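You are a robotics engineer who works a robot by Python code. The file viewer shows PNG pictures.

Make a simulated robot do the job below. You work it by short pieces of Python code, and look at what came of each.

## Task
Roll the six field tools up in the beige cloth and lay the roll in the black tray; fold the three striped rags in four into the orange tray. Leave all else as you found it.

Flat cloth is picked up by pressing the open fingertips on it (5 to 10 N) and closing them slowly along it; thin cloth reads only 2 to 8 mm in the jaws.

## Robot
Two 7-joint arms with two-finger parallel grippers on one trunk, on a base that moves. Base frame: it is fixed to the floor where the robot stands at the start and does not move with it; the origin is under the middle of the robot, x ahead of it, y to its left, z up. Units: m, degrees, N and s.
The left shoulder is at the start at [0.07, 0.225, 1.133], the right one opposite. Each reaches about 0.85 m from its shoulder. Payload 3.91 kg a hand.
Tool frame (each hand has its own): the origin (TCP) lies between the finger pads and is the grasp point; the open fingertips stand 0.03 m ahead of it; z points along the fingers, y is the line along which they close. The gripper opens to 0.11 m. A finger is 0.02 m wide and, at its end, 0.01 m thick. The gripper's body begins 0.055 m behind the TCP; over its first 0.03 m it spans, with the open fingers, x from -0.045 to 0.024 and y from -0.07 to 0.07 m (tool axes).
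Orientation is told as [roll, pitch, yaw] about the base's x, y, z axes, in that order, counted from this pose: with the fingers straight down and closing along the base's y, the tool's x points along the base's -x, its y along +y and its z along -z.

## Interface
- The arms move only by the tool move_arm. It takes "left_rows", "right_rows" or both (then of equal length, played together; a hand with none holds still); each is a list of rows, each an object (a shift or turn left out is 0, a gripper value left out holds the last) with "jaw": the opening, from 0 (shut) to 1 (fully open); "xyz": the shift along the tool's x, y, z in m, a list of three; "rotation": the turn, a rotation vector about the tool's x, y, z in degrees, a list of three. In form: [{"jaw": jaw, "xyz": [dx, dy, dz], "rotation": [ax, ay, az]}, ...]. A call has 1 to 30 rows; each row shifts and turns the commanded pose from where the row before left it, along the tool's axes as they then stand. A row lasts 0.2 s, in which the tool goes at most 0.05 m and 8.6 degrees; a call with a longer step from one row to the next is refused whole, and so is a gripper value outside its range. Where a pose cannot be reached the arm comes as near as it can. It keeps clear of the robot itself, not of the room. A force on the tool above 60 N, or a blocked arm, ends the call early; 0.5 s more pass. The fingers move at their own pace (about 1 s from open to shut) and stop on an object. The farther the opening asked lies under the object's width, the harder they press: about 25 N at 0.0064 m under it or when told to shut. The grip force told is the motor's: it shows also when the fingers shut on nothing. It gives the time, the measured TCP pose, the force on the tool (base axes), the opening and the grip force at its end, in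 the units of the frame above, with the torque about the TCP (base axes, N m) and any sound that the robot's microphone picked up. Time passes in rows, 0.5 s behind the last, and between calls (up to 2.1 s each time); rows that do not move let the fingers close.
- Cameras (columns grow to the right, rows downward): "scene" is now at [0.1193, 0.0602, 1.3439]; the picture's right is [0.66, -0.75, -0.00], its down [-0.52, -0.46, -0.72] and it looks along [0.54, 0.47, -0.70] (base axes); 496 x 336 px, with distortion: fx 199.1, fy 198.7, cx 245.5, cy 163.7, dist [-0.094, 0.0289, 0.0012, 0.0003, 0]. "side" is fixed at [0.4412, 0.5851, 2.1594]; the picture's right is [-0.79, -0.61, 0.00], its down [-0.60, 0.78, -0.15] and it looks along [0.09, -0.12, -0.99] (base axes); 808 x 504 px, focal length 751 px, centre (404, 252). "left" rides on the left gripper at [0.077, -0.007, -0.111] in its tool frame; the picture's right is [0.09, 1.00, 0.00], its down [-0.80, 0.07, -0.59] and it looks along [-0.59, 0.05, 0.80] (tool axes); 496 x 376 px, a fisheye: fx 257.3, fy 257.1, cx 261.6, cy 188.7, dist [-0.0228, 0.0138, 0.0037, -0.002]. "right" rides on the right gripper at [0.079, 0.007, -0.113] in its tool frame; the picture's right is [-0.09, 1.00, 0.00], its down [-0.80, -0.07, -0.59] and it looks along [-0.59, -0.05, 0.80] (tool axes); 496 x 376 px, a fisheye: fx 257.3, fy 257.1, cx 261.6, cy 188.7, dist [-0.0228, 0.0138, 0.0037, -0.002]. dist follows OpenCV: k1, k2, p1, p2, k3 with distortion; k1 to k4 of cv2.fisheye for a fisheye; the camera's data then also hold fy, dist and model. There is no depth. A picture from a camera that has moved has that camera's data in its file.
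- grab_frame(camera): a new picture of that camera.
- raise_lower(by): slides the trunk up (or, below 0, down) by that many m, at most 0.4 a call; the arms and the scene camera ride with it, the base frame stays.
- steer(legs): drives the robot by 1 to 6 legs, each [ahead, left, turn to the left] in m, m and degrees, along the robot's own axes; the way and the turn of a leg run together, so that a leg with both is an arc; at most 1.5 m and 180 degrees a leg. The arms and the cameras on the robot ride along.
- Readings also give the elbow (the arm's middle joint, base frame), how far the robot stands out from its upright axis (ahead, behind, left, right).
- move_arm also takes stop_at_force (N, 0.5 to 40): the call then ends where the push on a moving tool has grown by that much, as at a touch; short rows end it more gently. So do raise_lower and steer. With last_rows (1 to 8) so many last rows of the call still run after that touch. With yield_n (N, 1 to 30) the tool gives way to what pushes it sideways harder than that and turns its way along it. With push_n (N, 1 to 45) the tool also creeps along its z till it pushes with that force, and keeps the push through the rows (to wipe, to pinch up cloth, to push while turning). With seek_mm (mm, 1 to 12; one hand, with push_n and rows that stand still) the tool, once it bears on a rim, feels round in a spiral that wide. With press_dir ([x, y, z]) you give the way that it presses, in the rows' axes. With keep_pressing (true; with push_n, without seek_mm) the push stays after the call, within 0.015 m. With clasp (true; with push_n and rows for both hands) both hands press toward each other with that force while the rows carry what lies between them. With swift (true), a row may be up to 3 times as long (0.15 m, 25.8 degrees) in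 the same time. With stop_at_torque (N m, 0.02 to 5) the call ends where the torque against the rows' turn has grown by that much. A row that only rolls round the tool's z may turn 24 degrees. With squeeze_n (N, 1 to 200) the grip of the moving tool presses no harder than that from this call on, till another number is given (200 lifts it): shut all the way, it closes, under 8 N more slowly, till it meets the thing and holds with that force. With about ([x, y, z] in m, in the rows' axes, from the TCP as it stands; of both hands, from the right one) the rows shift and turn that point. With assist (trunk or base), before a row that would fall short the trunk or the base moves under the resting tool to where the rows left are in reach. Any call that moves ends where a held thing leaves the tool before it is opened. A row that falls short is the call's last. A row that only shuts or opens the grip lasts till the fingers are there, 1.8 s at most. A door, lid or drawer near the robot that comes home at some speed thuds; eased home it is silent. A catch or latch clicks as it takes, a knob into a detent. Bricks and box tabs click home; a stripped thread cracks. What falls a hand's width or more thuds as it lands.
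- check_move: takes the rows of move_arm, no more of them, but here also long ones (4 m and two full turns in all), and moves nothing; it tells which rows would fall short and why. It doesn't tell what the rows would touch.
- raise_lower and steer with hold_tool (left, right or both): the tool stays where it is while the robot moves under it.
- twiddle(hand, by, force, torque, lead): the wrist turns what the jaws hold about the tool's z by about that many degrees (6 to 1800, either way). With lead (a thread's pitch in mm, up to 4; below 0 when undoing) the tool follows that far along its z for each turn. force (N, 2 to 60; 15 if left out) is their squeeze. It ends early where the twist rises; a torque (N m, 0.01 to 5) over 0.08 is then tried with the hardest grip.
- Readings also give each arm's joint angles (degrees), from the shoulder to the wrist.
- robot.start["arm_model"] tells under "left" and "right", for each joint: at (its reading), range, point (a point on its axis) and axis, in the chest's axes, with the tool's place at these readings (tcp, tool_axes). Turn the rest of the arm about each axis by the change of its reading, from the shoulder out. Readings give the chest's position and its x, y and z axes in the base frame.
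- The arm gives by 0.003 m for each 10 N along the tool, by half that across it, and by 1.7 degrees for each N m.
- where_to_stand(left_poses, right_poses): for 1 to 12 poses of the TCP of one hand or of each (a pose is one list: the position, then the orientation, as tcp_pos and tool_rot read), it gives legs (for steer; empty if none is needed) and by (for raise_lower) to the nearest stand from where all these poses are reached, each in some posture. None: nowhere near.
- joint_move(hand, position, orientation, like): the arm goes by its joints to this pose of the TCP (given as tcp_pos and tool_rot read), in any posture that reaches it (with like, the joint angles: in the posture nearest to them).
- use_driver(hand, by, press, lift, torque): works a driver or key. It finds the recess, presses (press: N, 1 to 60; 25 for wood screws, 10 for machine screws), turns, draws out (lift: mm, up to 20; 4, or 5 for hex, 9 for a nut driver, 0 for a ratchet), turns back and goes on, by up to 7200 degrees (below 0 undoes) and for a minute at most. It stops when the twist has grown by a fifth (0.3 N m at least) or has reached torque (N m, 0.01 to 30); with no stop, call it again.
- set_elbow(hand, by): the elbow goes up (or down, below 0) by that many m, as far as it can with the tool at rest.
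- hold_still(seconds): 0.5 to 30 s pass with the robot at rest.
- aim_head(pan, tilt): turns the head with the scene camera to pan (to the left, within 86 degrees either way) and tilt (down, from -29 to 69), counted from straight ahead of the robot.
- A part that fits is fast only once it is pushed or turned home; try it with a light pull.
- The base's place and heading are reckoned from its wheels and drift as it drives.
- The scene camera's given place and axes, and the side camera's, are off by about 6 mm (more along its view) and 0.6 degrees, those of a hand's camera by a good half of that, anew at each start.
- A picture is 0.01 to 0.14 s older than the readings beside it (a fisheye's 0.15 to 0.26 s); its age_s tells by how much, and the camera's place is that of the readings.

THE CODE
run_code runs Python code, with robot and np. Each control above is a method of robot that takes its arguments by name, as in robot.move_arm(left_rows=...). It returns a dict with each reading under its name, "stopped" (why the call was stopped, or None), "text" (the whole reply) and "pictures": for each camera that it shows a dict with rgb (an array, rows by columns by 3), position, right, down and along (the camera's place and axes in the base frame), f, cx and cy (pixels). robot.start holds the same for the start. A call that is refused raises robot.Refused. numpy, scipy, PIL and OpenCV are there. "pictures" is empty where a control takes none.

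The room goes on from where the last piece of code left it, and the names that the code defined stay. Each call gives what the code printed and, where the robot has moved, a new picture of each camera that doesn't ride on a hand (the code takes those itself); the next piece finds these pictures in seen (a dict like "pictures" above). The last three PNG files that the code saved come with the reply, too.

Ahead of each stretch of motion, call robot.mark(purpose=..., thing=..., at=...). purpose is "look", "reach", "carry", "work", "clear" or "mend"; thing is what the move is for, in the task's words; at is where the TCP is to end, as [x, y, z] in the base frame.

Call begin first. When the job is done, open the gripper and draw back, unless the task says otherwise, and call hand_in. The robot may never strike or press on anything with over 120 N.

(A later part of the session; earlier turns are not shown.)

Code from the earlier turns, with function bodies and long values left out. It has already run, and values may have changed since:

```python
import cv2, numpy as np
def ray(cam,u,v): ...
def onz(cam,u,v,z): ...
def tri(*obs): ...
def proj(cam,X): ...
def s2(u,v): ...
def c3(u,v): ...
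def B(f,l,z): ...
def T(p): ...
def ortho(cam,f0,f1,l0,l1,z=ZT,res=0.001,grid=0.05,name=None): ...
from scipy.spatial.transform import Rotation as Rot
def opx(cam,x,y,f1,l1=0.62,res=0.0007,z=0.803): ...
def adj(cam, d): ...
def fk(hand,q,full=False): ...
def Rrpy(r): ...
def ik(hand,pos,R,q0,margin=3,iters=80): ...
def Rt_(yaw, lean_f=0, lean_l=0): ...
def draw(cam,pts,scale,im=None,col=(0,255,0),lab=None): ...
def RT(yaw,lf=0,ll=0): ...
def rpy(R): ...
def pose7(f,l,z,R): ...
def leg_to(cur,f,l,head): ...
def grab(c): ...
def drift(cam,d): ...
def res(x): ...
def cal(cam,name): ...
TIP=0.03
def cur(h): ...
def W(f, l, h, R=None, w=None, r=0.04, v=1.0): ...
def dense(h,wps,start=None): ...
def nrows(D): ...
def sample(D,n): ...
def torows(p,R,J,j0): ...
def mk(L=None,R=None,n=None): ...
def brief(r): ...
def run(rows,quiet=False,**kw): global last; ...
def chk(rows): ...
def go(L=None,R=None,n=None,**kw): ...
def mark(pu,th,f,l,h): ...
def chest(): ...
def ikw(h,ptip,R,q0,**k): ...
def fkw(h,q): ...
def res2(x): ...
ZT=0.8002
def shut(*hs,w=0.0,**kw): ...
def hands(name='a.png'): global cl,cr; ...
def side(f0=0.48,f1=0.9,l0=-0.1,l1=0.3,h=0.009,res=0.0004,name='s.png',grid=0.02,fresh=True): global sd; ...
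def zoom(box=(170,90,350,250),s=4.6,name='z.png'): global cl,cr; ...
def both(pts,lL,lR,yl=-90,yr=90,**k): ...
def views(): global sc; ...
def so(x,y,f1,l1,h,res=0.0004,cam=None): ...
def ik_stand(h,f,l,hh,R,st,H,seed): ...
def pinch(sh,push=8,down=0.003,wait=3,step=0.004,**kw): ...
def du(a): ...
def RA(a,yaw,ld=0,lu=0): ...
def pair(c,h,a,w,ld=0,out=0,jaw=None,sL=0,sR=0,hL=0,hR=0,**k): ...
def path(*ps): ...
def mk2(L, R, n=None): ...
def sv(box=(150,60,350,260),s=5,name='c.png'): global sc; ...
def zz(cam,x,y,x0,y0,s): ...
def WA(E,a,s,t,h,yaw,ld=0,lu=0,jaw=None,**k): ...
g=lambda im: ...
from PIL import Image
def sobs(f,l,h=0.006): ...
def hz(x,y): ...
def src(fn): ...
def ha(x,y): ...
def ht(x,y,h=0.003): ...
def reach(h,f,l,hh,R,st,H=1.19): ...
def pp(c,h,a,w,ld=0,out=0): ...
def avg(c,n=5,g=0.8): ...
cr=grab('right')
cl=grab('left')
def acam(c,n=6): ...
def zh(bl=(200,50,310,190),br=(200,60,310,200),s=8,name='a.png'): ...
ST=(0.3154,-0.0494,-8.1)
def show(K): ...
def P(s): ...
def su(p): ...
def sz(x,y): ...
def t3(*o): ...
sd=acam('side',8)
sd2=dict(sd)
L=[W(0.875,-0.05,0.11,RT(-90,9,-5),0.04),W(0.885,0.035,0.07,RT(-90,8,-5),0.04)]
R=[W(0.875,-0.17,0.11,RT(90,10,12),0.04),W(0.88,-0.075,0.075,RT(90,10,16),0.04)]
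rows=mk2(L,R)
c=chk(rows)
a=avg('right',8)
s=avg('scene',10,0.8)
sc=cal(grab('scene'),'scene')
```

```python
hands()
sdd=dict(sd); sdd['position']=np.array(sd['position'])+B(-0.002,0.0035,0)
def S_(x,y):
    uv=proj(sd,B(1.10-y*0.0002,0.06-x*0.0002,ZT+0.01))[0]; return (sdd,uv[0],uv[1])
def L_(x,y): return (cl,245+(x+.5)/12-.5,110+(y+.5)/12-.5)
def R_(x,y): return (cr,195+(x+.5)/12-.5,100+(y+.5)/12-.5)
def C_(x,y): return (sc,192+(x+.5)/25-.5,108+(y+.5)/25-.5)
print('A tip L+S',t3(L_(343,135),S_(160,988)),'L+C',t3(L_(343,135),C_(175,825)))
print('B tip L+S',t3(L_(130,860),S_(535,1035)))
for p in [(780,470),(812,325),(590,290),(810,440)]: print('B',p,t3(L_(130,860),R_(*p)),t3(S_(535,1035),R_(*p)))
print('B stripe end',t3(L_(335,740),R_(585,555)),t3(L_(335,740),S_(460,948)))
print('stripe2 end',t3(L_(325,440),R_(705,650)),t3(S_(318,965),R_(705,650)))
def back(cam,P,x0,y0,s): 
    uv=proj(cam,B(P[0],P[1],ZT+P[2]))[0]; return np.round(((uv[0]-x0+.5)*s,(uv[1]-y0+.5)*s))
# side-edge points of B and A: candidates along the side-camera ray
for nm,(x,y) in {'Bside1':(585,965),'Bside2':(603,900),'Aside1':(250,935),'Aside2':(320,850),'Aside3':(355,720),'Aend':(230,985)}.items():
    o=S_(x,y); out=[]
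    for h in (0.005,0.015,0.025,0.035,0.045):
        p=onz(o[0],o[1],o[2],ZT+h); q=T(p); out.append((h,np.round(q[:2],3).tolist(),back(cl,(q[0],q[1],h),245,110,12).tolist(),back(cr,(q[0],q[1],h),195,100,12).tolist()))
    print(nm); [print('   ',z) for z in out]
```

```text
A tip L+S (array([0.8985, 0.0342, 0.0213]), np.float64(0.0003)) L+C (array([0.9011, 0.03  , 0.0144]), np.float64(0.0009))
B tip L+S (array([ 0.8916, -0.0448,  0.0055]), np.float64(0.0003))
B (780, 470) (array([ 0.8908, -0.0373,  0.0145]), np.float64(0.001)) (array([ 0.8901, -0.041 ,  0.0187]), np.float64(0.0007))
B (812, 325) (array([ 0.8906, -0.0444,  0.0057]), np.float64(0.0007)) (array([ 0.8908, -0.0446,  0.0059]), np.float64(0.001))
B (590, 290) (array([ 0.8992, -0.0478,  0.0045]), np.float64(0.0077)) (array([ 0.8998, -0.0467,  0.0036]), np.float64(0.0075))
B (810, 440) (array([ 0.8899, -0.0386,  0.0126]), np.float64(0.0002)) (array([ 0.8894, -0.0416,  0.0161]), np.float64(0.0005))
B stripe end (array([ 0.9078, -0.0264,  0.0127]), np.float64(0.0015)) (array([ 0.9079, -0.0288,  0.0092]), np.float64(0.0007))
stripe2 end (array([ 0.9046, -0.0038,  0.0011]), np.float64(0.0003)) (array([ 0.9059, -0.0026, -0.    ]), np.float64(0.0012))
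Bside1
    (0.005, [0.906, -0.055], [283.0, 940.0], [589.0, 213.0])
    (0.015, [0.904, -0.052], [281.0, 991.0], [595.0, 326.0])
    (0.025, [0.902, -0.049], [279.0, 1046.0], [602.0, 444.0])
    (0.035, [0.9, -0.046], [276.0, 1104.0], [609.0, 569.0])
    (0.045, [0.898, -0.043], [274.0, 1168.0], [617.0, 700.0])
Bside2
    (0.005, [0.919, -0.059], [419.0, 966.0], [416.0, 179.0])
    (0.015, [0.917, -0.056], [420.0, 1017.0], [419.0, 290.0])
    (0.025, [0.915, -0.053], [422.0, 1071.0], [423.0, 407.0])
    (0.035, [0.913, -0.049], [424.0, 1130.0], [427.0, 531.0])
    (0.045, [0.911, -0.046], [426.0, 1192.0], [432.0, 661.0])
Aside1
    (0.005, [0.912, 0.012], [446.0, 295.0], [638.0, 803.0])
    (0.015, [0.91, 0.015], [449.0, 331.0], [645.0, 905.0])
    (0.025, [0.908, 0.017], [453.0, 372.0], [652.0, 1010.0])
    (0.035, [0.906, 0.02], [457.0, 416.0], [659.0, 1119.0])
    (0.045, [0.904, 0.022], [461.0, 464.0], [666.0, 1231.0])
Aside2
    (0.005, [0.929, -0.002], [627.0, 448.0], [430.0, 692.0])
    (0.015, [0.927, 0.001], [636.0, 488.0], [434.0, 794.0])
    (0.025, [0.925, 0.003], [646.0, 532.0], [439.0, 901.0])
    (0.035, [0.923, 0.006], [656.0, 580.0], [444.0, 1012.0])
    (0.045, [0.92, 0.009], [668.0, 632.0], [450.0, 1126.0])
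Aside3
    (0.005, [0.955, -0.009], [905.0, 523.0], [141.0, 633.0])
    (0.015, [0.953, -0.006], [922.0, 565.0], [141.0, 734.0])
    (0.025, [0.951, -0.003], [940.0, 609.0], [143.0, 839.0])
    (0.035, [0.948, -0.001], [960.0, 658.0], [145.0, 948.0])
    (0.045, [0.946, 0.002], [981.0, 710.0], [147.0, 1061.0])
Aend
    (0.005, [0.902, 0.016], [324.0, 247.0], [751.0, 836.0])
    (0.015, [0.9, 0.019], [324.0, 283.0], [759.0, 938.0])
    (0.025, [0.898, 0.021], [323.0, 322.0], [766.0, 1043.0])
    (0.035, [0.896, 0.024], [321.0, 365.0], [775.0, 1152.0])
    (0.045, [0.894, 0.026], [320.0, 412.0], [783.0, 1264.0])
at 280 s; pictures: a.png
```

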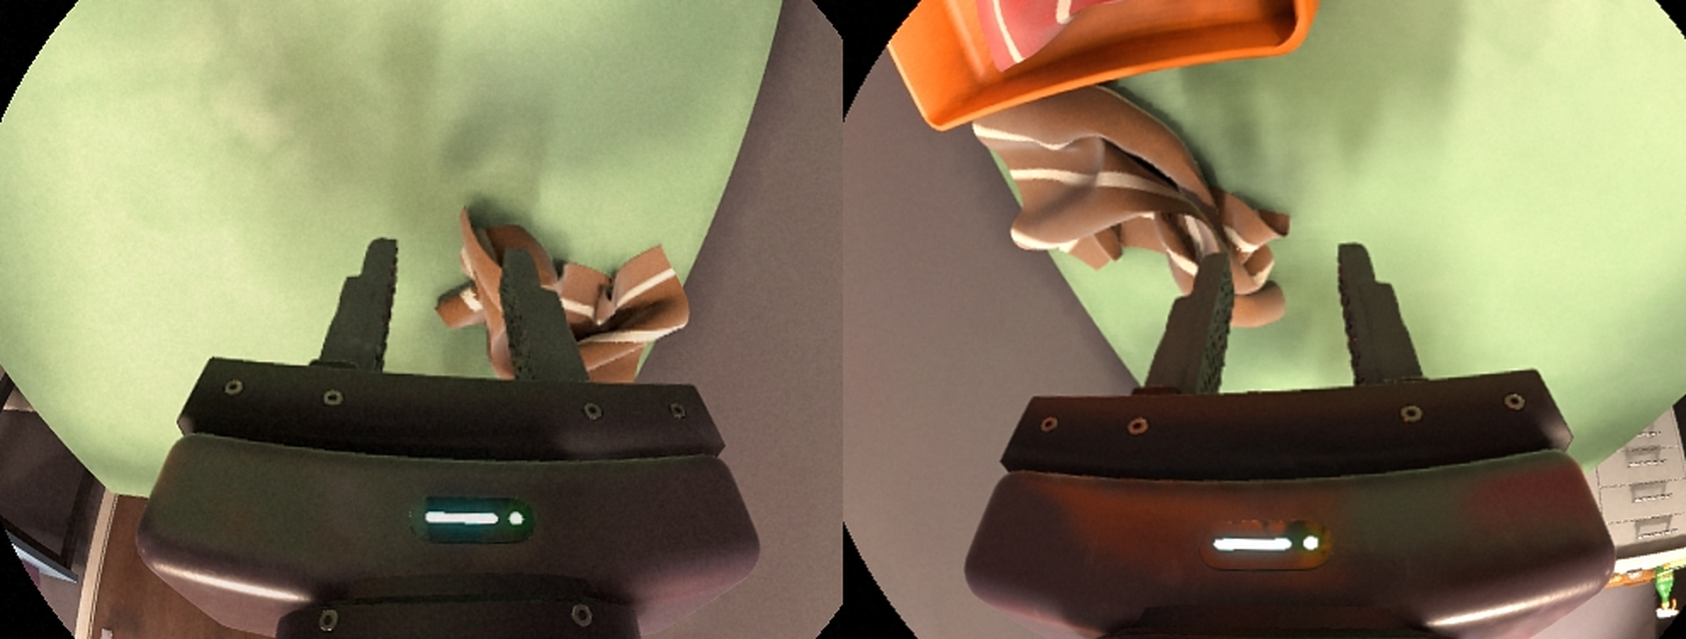

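```python
for H in (1.19,1.27,1.33):
    print('H',H)
    for R_n,Rm in [('up',RT(-90)),('out20',RT(-90,0,-20)),('out35',RT(-90,0,-35)),('fw20out20',RT(-90,20,-20))]:
        q,e=reach('left',0.74,0.02,0.36,Rm,ST,H); print('  L',R_n,np.round(q).astype(int),round(e,4))
    for t in (60,80):
        Rm=Rot.from_rotvec(B(1,0,0)*np.radians(t)).as_matrix()@RT(90)
        q,e=reach('right',0.74,-0.05,0.125,Rm,ST,H); print('  R',t,np.round(T(Rm[:,2]),2),np.round(q).astype(int),round(e,4))
    print('  spread',[(np.round(q).astype(int).tolist(),round(e,4)) for q,e in [reach(*p,ST,H) for p in pp((0.76,-0.08),0.27,0,0.225)]])
print(np.round(T(RA(19,-90,0,-40)[:,2]),3),np.round(T(RA(19,-90,0,-40)[:,1]),3))
```

```text
H 1.19
  L up [ 155   27 -122  106  -80   54   75] 0.0001
  L out20 [ 141   50 -104  112  -80   46   78] 0.0
  L out35 [132  65 -97 118 -71  44  80] 0.0
  L fw20out20 [141  58 -95 129 -78  28  88] 0.0
  R 60 [ 0.    0.87 -0.5 ] [  85   45 -105  108  -23   24   62] 0.0
  R 80 [-0.    0.98 -0.17] [  72   47 -104  102   -4   37   58] 0.0
  spread [([138, 35, -116, 111, -80, 37, 79], np.float64(0.0001)), ([132, 21, -112, 98, -80, 38, 65], np.float64(0.0))]
H 1.27
  L up [ 139   34 -114  114  -80   39   83] 0.0
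  L out20 [ 129   56 -102  120  -75   34   81] 0.0
  L out35 [ 125   69 -102  125  -64   35   78] 0.0
  L fw20out20 [ 134   62 -101  137  -71   16   90] 0.0
  R 60 [ 0.    0.87 -0.5 ] [  77   40 -110  100  -17   24   55] 0.0
  R 80 [-0.    0.98 -0.17] [  64   41 -107   91    0   41   52] 0.0001
  spread [([122, 38, -111, 114, -80, 23, 82], np.float64(0.0)), ([120, 23, -111, 102, -77, 26, 68], np.float64(0.0))]
H 1.33
  L up [ 128   37 -110  117  -80   28   86] 0.0
  L out20 [ 123   57 -106  124  -69   26   81] 0.0
  L out35 [ 119   71 -107  127  -58   27   74] 0.0
  L fw20out20 [ 127   63 -107  140  -66    4   88] 0.0
  R 60 [ 0.    0.87 -0.5 ] [  72   36 -113   92  -13   26   51] 0.0002
  R 80 [-0.    0.98 -0.17] [  58   35 -109   80    3   45   49] 0.0
  spread [([116, 38, -115, 115, -74, 15, 83], np.float64(0.0)), ([114, 23, -114, 103, -72, 19, 70], np.float64(0.0001))]
[ 0.209 -0.608 -0.766] [ 0.946  0.326 -0.   ]
at 280 s; pictures: none, as the robot has not moved
```

```python
def RX(t,yaw=90,az=0):
    # right hand tilted outward by t (fingers toward +l), then turned by az about the vertical
    return Rot.from_euler('z',az,degrees=True).as_matrix()@Rot.from_rotvec(B(1,0,0)*np.radians(t)).as_matrix()@RT(yaw)
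RAa=RA(19,-90,0,-40); ax=T(RAa[:,2]); gA=np.array([0.904,0.017,0.011])
mark('reach','brown rag',*gA)
L=[W(*(gA-0.06*ax),RAa,0.032,r=0.015),W(*(gA-0.022*ax),RAa,0.032,v=0.5)]
R=[W(0.80,-0.15,0.12,RX(38),0.04),W(0.76,-0.19,0.135,RX(50),0.045)]
rows=mk2(L,R); c=chk(rows)
if 'every row' in c['text']:
    r=run(rows); hands(); a=avg('left',4); a.crop((190,80,350,230)).resize((1120,1050),Image.BICUBIC).save('b.png')
```

```text
9 rows: every row is in reach
left tip f,l,h [0.8995 0.0298 0.0277] rpy [ -0.2 -39.8 -70.8] F [-0.5  1.2  1.1] open 0.032 grip 0.1 q [  88   57 -113   94  -29   14   68]
right tip f,l,h [ 0.7603 -0.191   0.1345] rpy [ -0.7 -50.   91. ] F [ 1.3 -0.2  1.9] open 0.0445 grip 0.0 q [  93   57 -105  105  -41   35   50]
t 281.8 chest z 1.195 stopped None ["left joints allow a turn about the tool's z of: [250.0, -110.0]", "right joints allow a turn about the tool's z of: [130.0, -240.0]"]
at 282 s; pictures: scene, side, a.png, b.png
```

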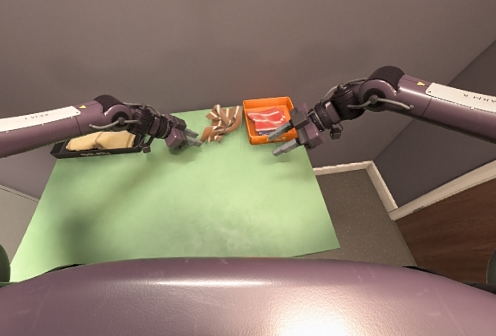

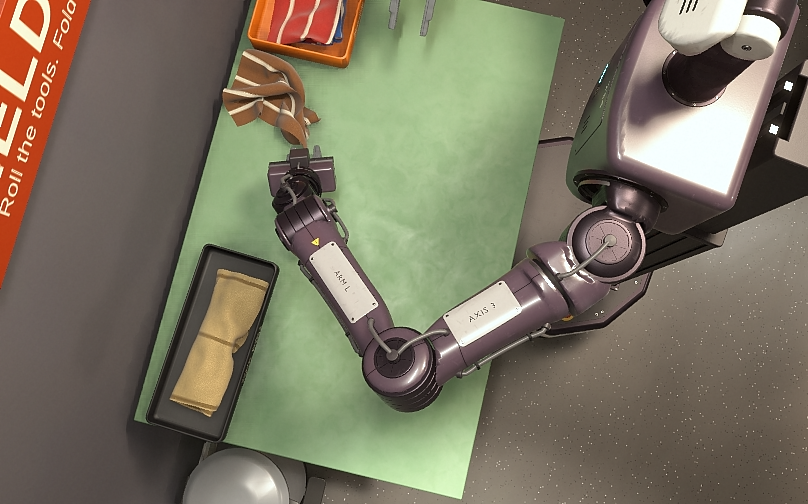

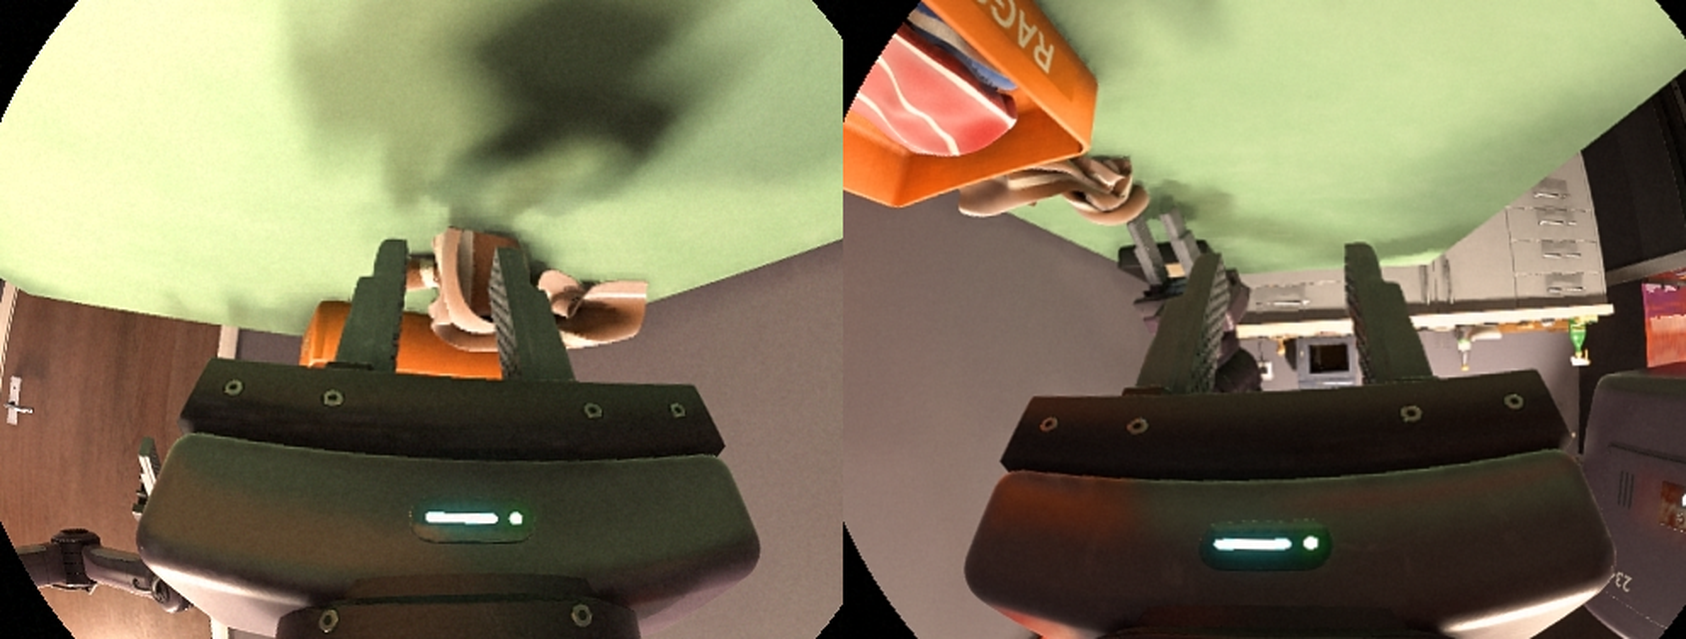

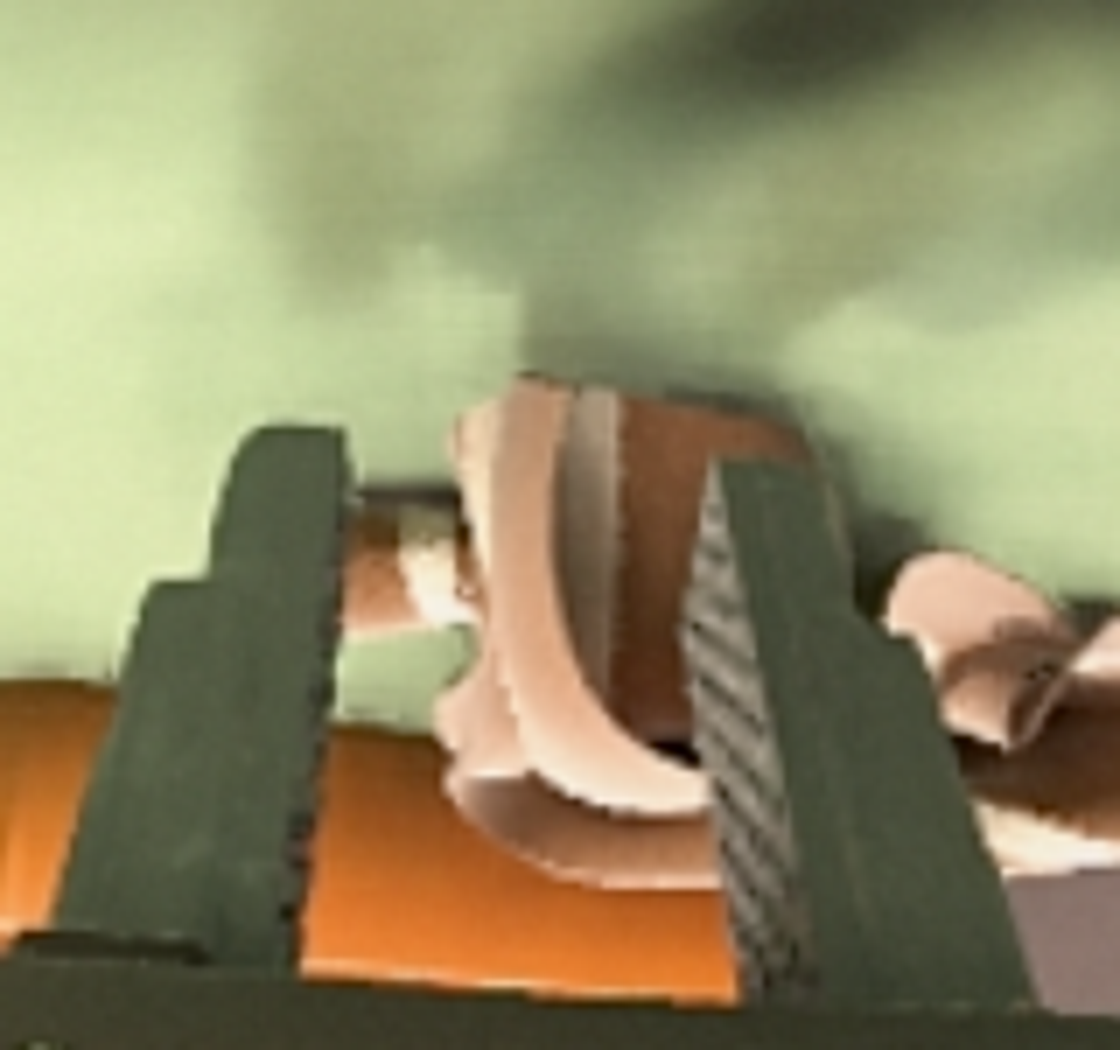

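```python
def L2(x,y): return (cl,190+(x+.5)/7-.5,80+(y+.5)/7-.5)
for p in [(570,395),(520,378),(560,480),(555,560)]: print(p,t3(L2(*p),S_(160,988)))
for P in [(0.899,0.032,0.018),(0.906,0.0195,0.033),(0.902,0.016,0.005),(0.901,0.030,0.0144),(0.9046,-0.0038,0.001)]: print(P,back(cl,P,190,80,7))
```

```text
(570, 395) (array([0.9001, 0.0336, 0.0173]), np.float64(0.0011))
(520, 378) (array([0.898 , 0.0326, 0.016 ]), np.float64(0.0013))
(560, 480) (array([0.8983, 0.0361, 0.0273]), np.float64(0.0013))
(555, 560) (array([0.8969, 0.0383, 0.0361]), np.float64(0.0016))
(0.899, 0.032, 0.018) [541. 404.]
(0.906, 0.0195, 0.033) [547. 602.]
(0.902, 0.016, 0.005) [512. 356.]
(0.901, 0.03, 0.0144) [553. 383.]
(0.9046, -0.0038, 0.001) [468. 396.]
at 282 s; pictures: none, as the robot has not moved
```

```python
gA=np.array([0.904,0.017,0.0115])
mark('reach','brown rag',*gA)
r=go(L=[W(*gA,RAa,0.028,v=0.4)]) 
r=shut('left')
hands(); a=avg('left',4); a.crop((190,80,350,230)).resize((1120,1050),Image.BICUBIC).save('b.png')
```

```text
left tip f,l,h [0.9041 0.017  0.0119] rpy [  0.4 -40.1 -71.2] F [-0.5  1.4  0.8] open 0.0282 grip 0.2 q [  85   54 -113   92  -26   13   68]
right tip f,l,h [ 0.7603 -0.1912  0.1347] rpy [ -0.6 -49.9  90.9] F [0.8 0.2 2. ] open 0.0445 grip 0.0 q [  93   57 -105  105  -41   35   50]
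t 282.9 chest z 1.195 stopped None ["left joints allow a turn about the tool's z of: [250.0, -120.0]"]
left tip f,l,h [0.9041 0.0172 0.012 ] rpy [  0.3 -40.  -71.2] F [-0.4  1.5  0.8] open 0.0019 grip 24.8 q [  85   54 -113   92  -26   13   68]
right tip f,l,h [ 0.7604 -0.1913  0.1346] rpy [ -0.6 -49.9  90.9] F [ 1.  -0.   2.1] open 0.0445 grip 0.1 q [  93   57 -105  105  -41   35   50]
t 283.7 chest z 1.195 stopped None ["left joints allow a turn about the tool's z of: [250.0, -120.0]"]
at 284 s; pictures: scene, side, a.png, b.png
```

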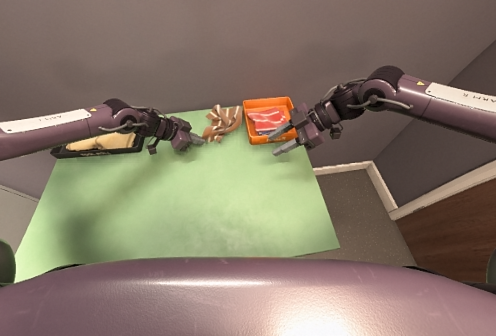

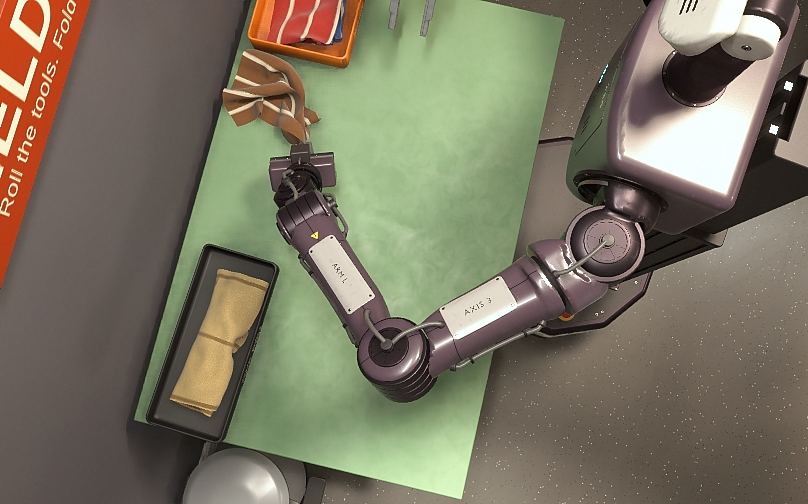

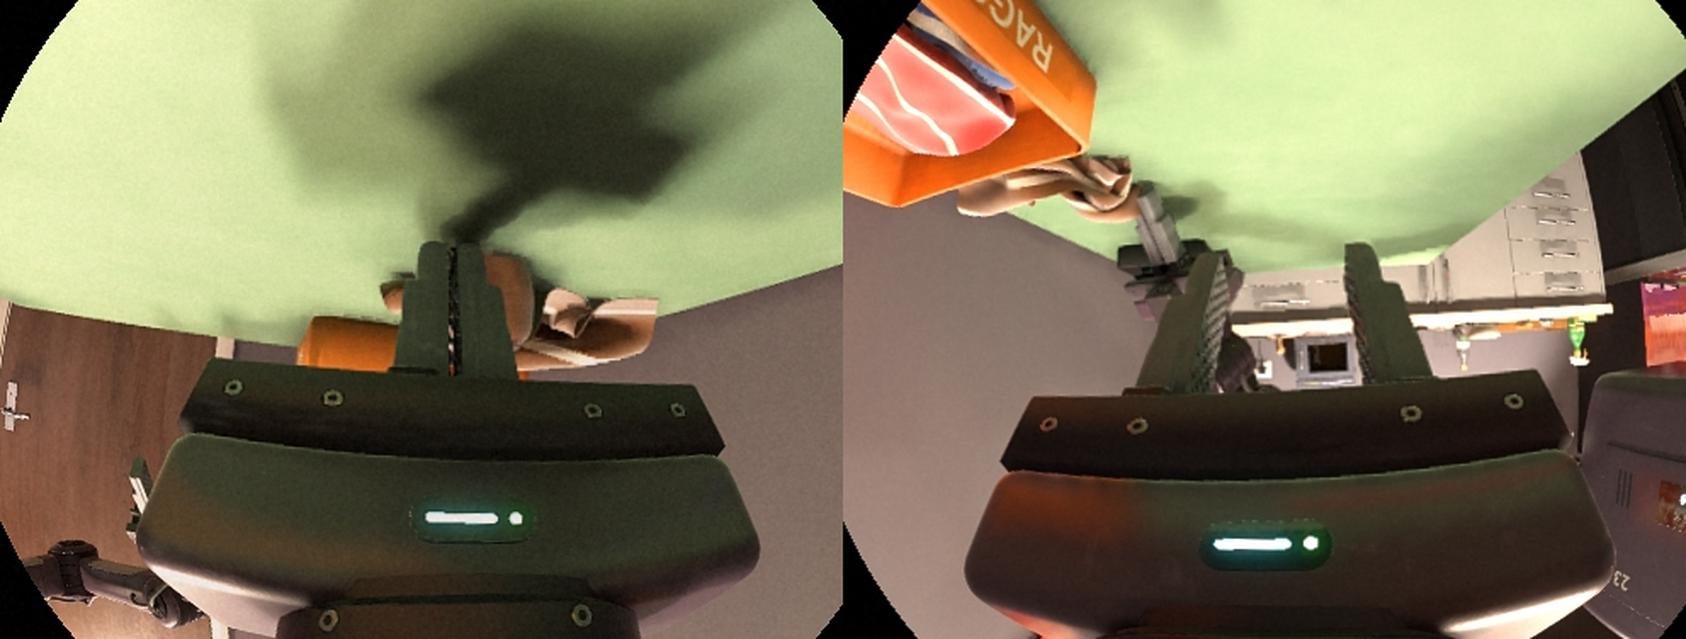

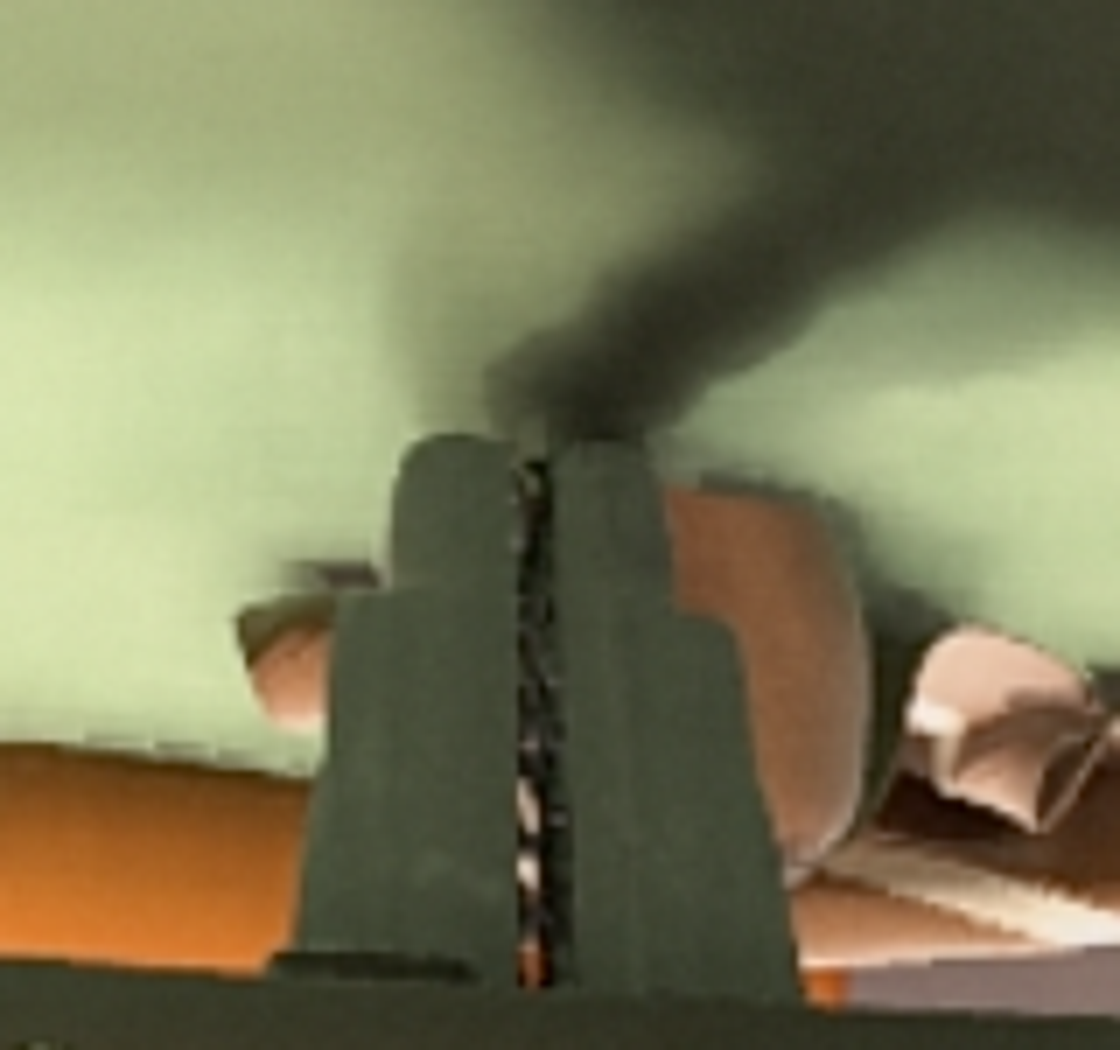

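```python
mark('work','brown rag',0.76,0.02,0.36)
L=[W(0.895,0.03,0.10,RA(14,-90,0,-32),0.0,v=0.6),W(0.84,0.03,0.26,RA(5,-90,0,-18),0.0,r=0.06,v=0.8),W(0.76,0.02,0.36,RT(-90,0,-10),0.0,v=0.6)]
rows=mk(L,None); c=chk(rows)
if 'every row' in c['text']:
    r=run(rows); hands(); sv()
```

```text
15 rows: every row is in reach
left tip f,l,h [0.7596 0.0214 0.3593] rpy [ -0.1 -10.1 -89.7] F [-1.  -0.2  0.5] open 0.0019 grip 24.9 q [ 152   37 -120  107  -76   51   76]
right tip f,l,h [ 0.7602 -0.192   0.1348] rpy [ -0.6 -49.9  90.9] F [1.7 1.1 1.1] open 0.0445 grip 0.0 q [  93   57 -105  104  -41   35   50]
t 288.0 chest z 1.1949 stopped None ["left joints allow a turn about the tool's z of: [260.0, -90.0]"]
at 290 s; pictures: scene, side, a.png, c.png
```

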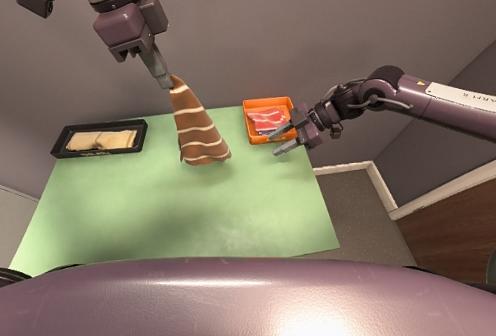

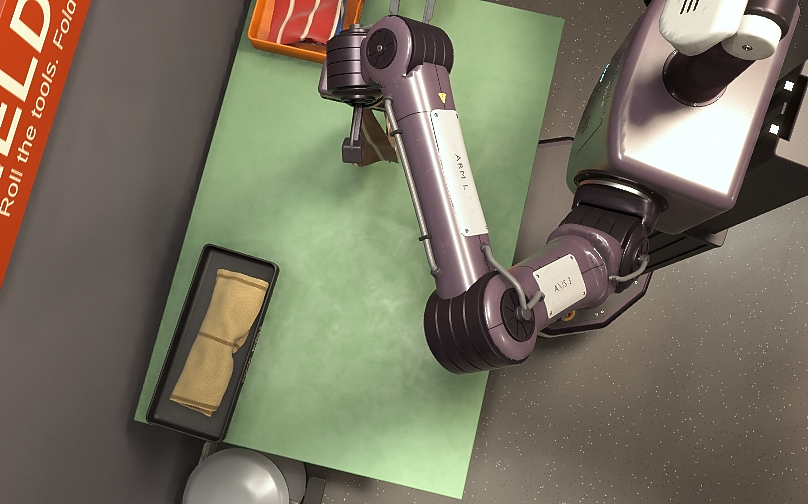

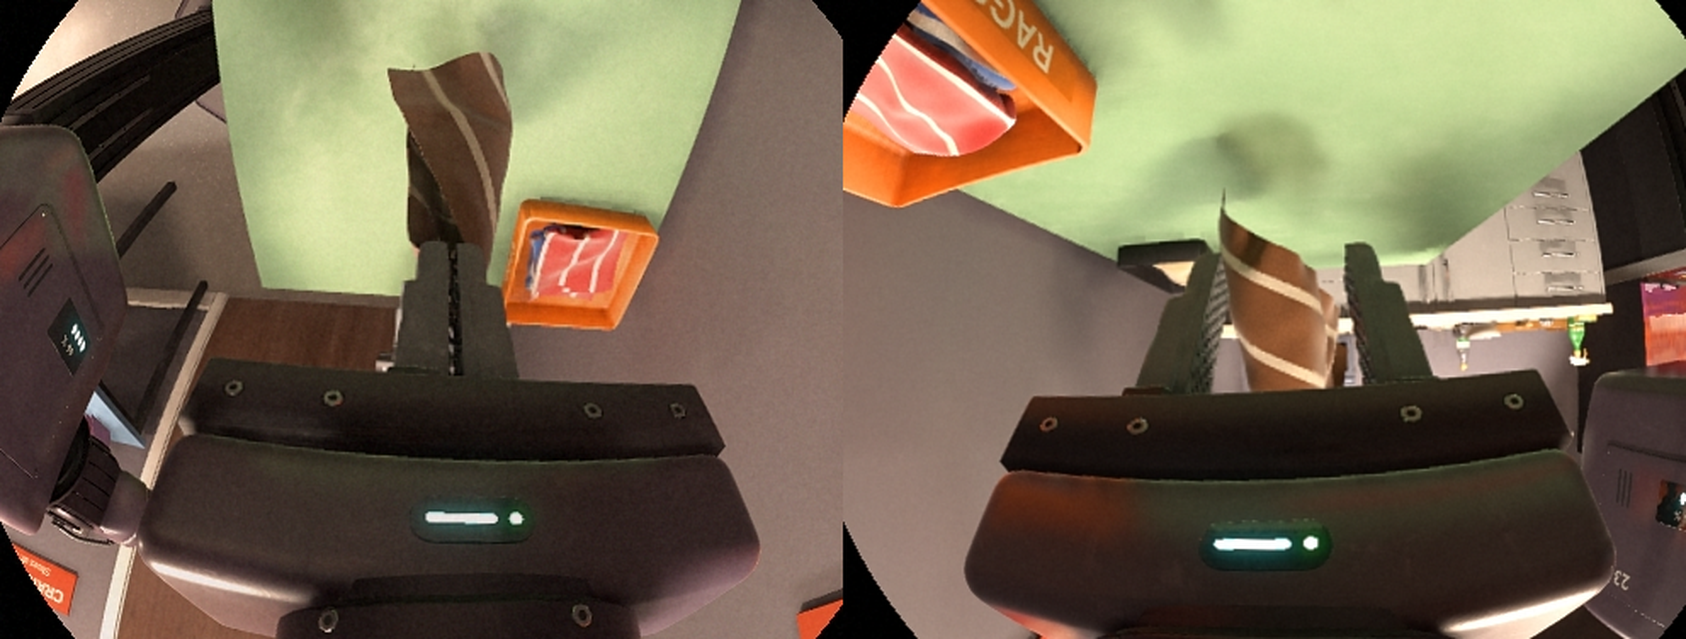

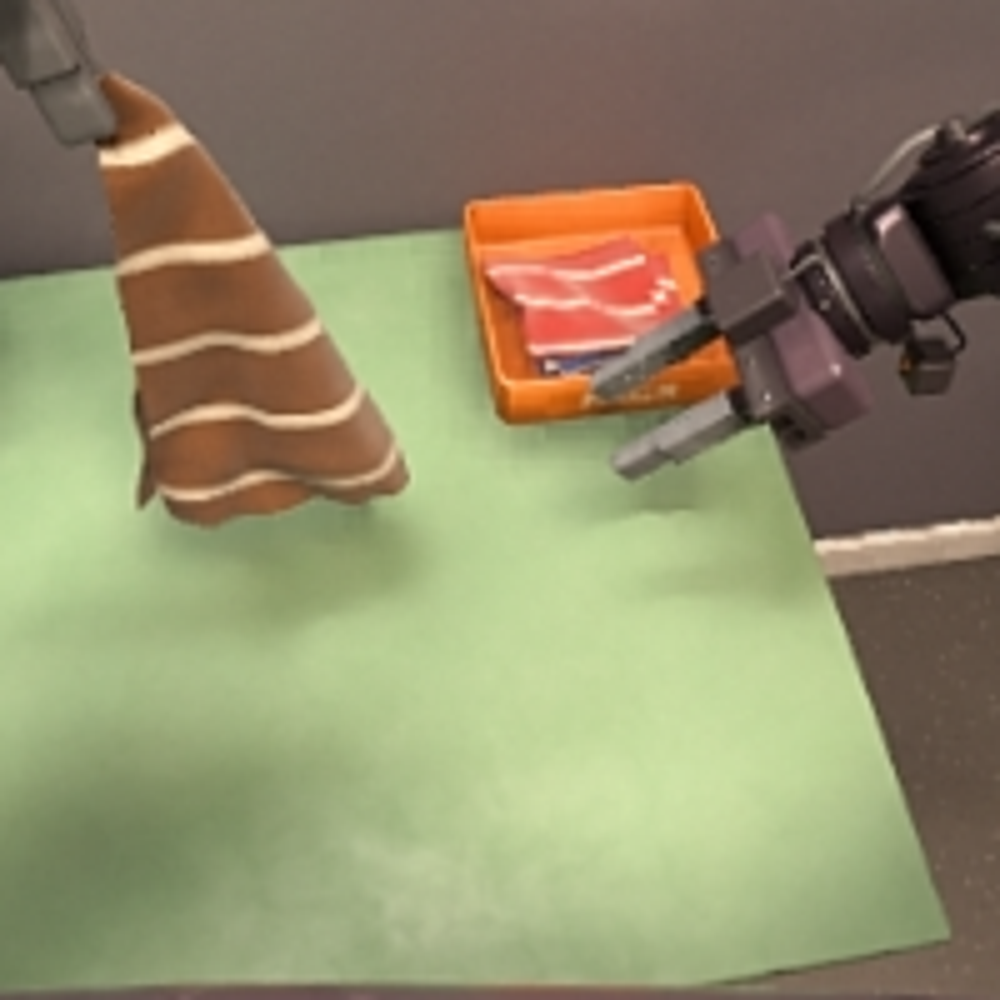

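```python
a=avg('left',6,0.65); a.crop((215,20,315,160)).resize((900,1260),Image.BICUBIC).save('a.png')
s=avg('scene',8,0.7); s.crop((160,65,240,175)).resize((880,1210),Image.BICUBIC).save('b.png')
s=avg('side',6,0.6); s.crop((330,90,420,180)).resize((990,990),Image.BICUBIC).save('c.png')
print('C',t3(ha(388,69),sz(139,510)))
print('D',t3(ha(414,66),ha(1224,189)))
```

```text
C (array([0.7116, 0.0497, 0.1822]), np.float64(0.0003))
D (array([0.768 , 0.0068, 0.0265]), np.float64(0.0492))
at 292 s; pictures: a.png, b.png, c.png
```

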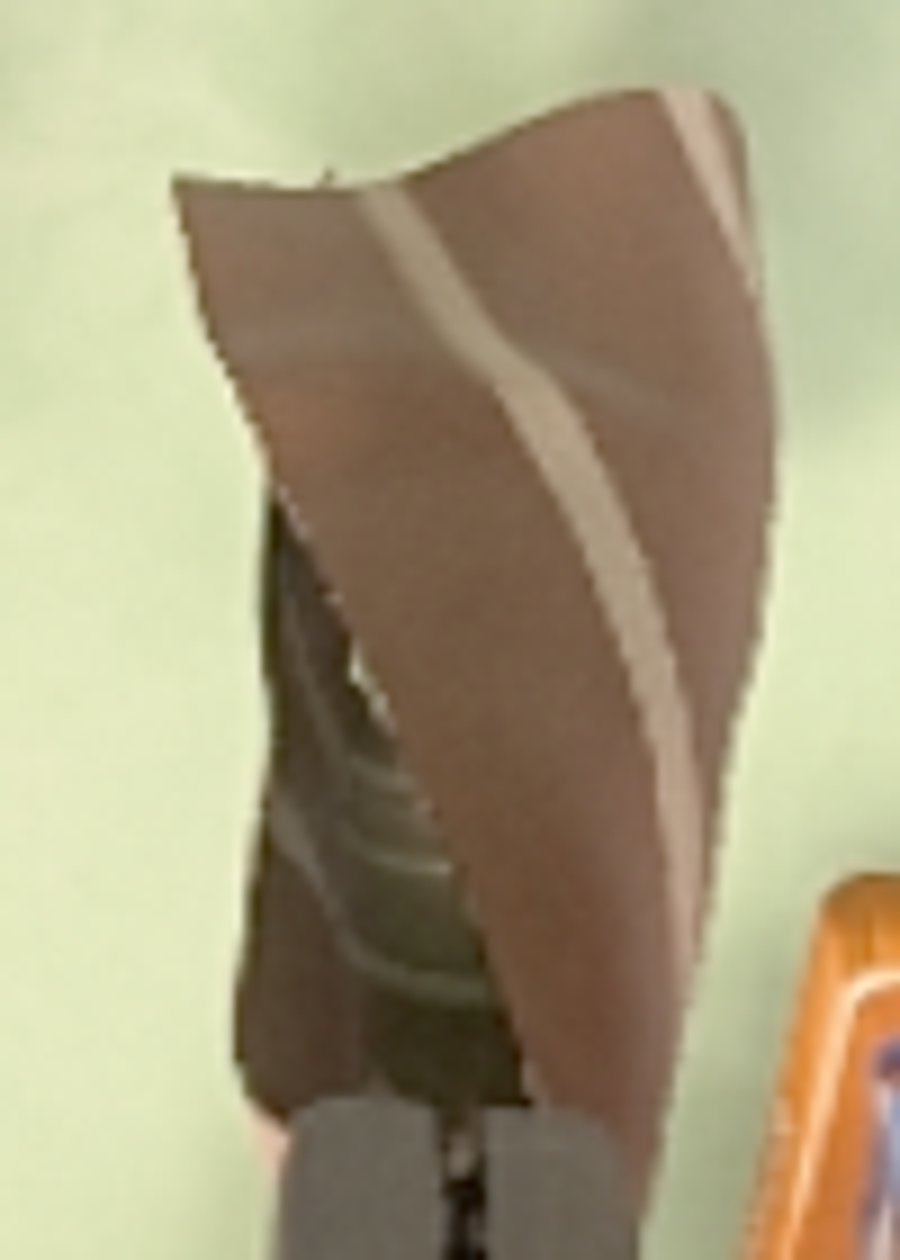

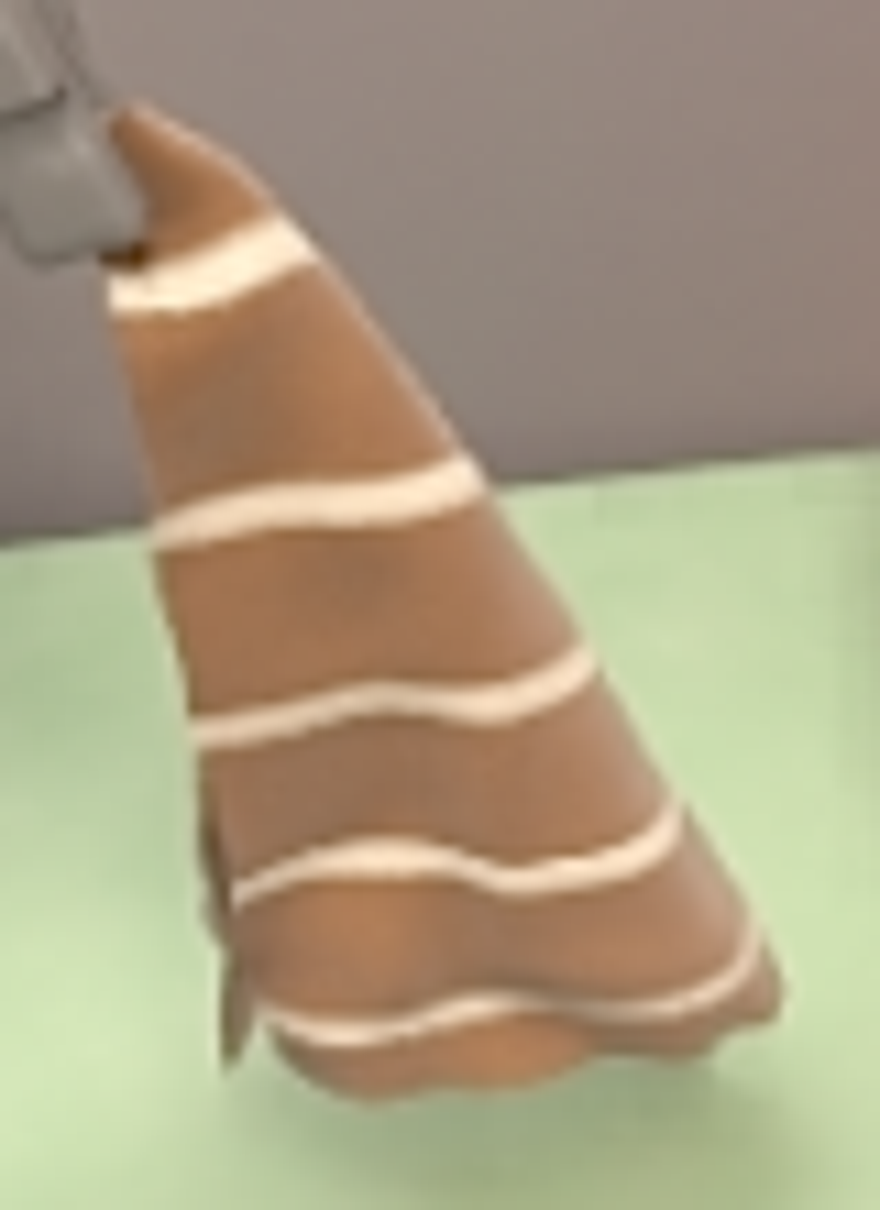

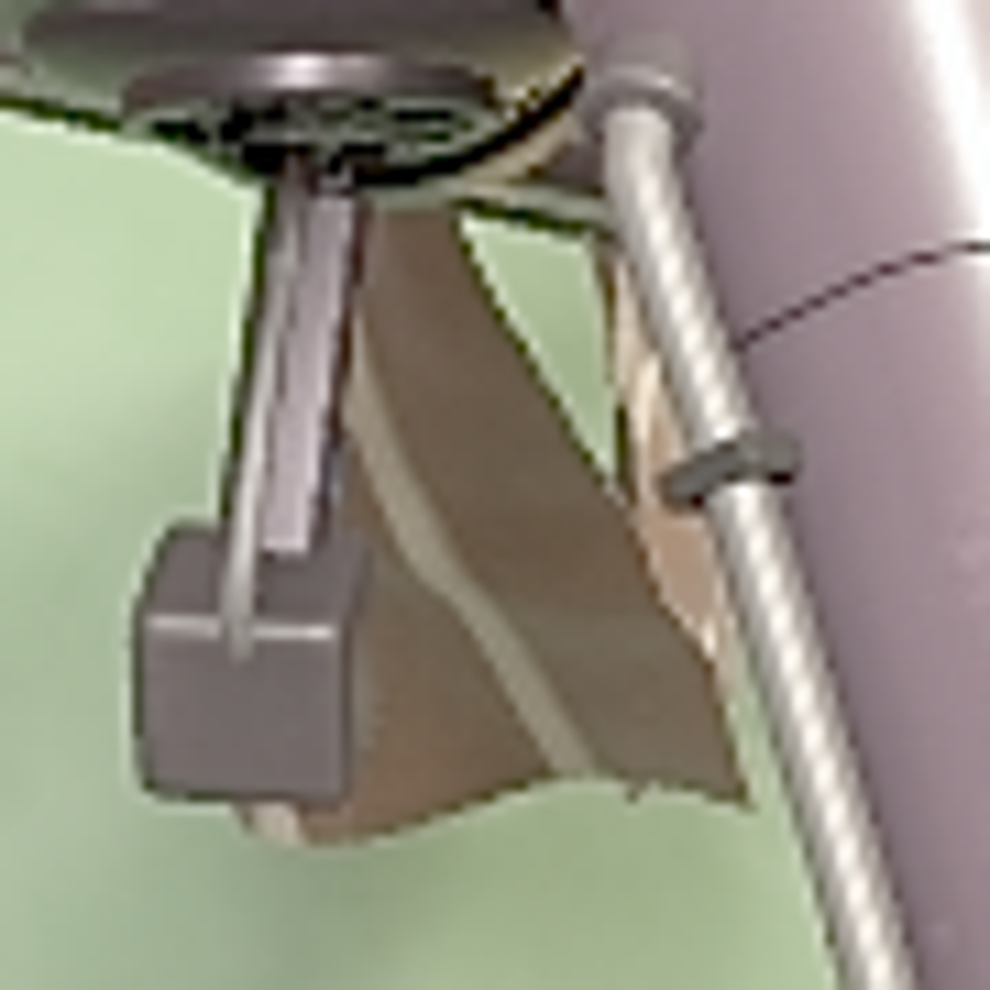

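```python
def rows_from(h,poses,jaws=None):
    p,Rm=cur(h); tc=p-TIP*Rm[:,2]; out=[]
    for i,(pp_,Rn) in enumerate(poses):
        t2=pp_-TIP*Rn[:,2]
        row={'xyz':[float(x) for x in Rm.T@(t2-tc)],'rotation':[float(x) for x in np.degrees(Rot.from_matrix(Rm.T@Rn).as_rotvec())]}
        if jaws is not None: row['jaw']=float(jaws[i]/0.11)
        out.append(row); tc=t2; Rm=Rn
    return out
def ease(n): 
    x=np.arange(1,n+1)/n; return 0.5*x+0.5*(0.5-0.5*np.cos(np.pi*x))
poses=[(B(0.76-0.02*s,0.021+0.009*s,ZT+0.36),RT(-90-180*s,0,-10-20*s)) for s in ease(13)]
print(np.round(T(poses[-1][1][:,2]),2),np.round(T(poses[-1][1][:,0]),2))
rows={'left_rows':rows_from('left',poses)}
print(max(np.linalg.norm(x['rotation']) for x in rows['left_rows']))
c=chk(rows)
if 'every row' in c['text']:
    mark('work','brown rag',0.74,0.03,0.36)
    r=run(rows,swift=True); hands(); sv()
```

```text
[ 0.   -0.5  -0.87] [ 0.   -0.87  0.5 ]
17.87986596944967
13 rows: every row is in reach
left tip f,l,h [0.7403 0.03   0.3596] rpy [-0.1 30.1 89.8] F [-0.8  1.   0.3] open 0.0019 grip 24.5 q [ 150   61 -116  118  -67   48 -100]
right tip f,l,h [ 0.7604 -0.1916  0.1346] rpy [ -0.6 -49.9  90.9] F [1.7 0.3 1.7] open 0.0445 grip 0.0 q [  93   57 -105  104  -41   35   50]
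t 295.5 chest z 1.196 stopped None ["left joints allow a turn about the tool's z of: [70.0, -270.0]"]
at 298 s; pictures: scene, side, a.png, c.png
```

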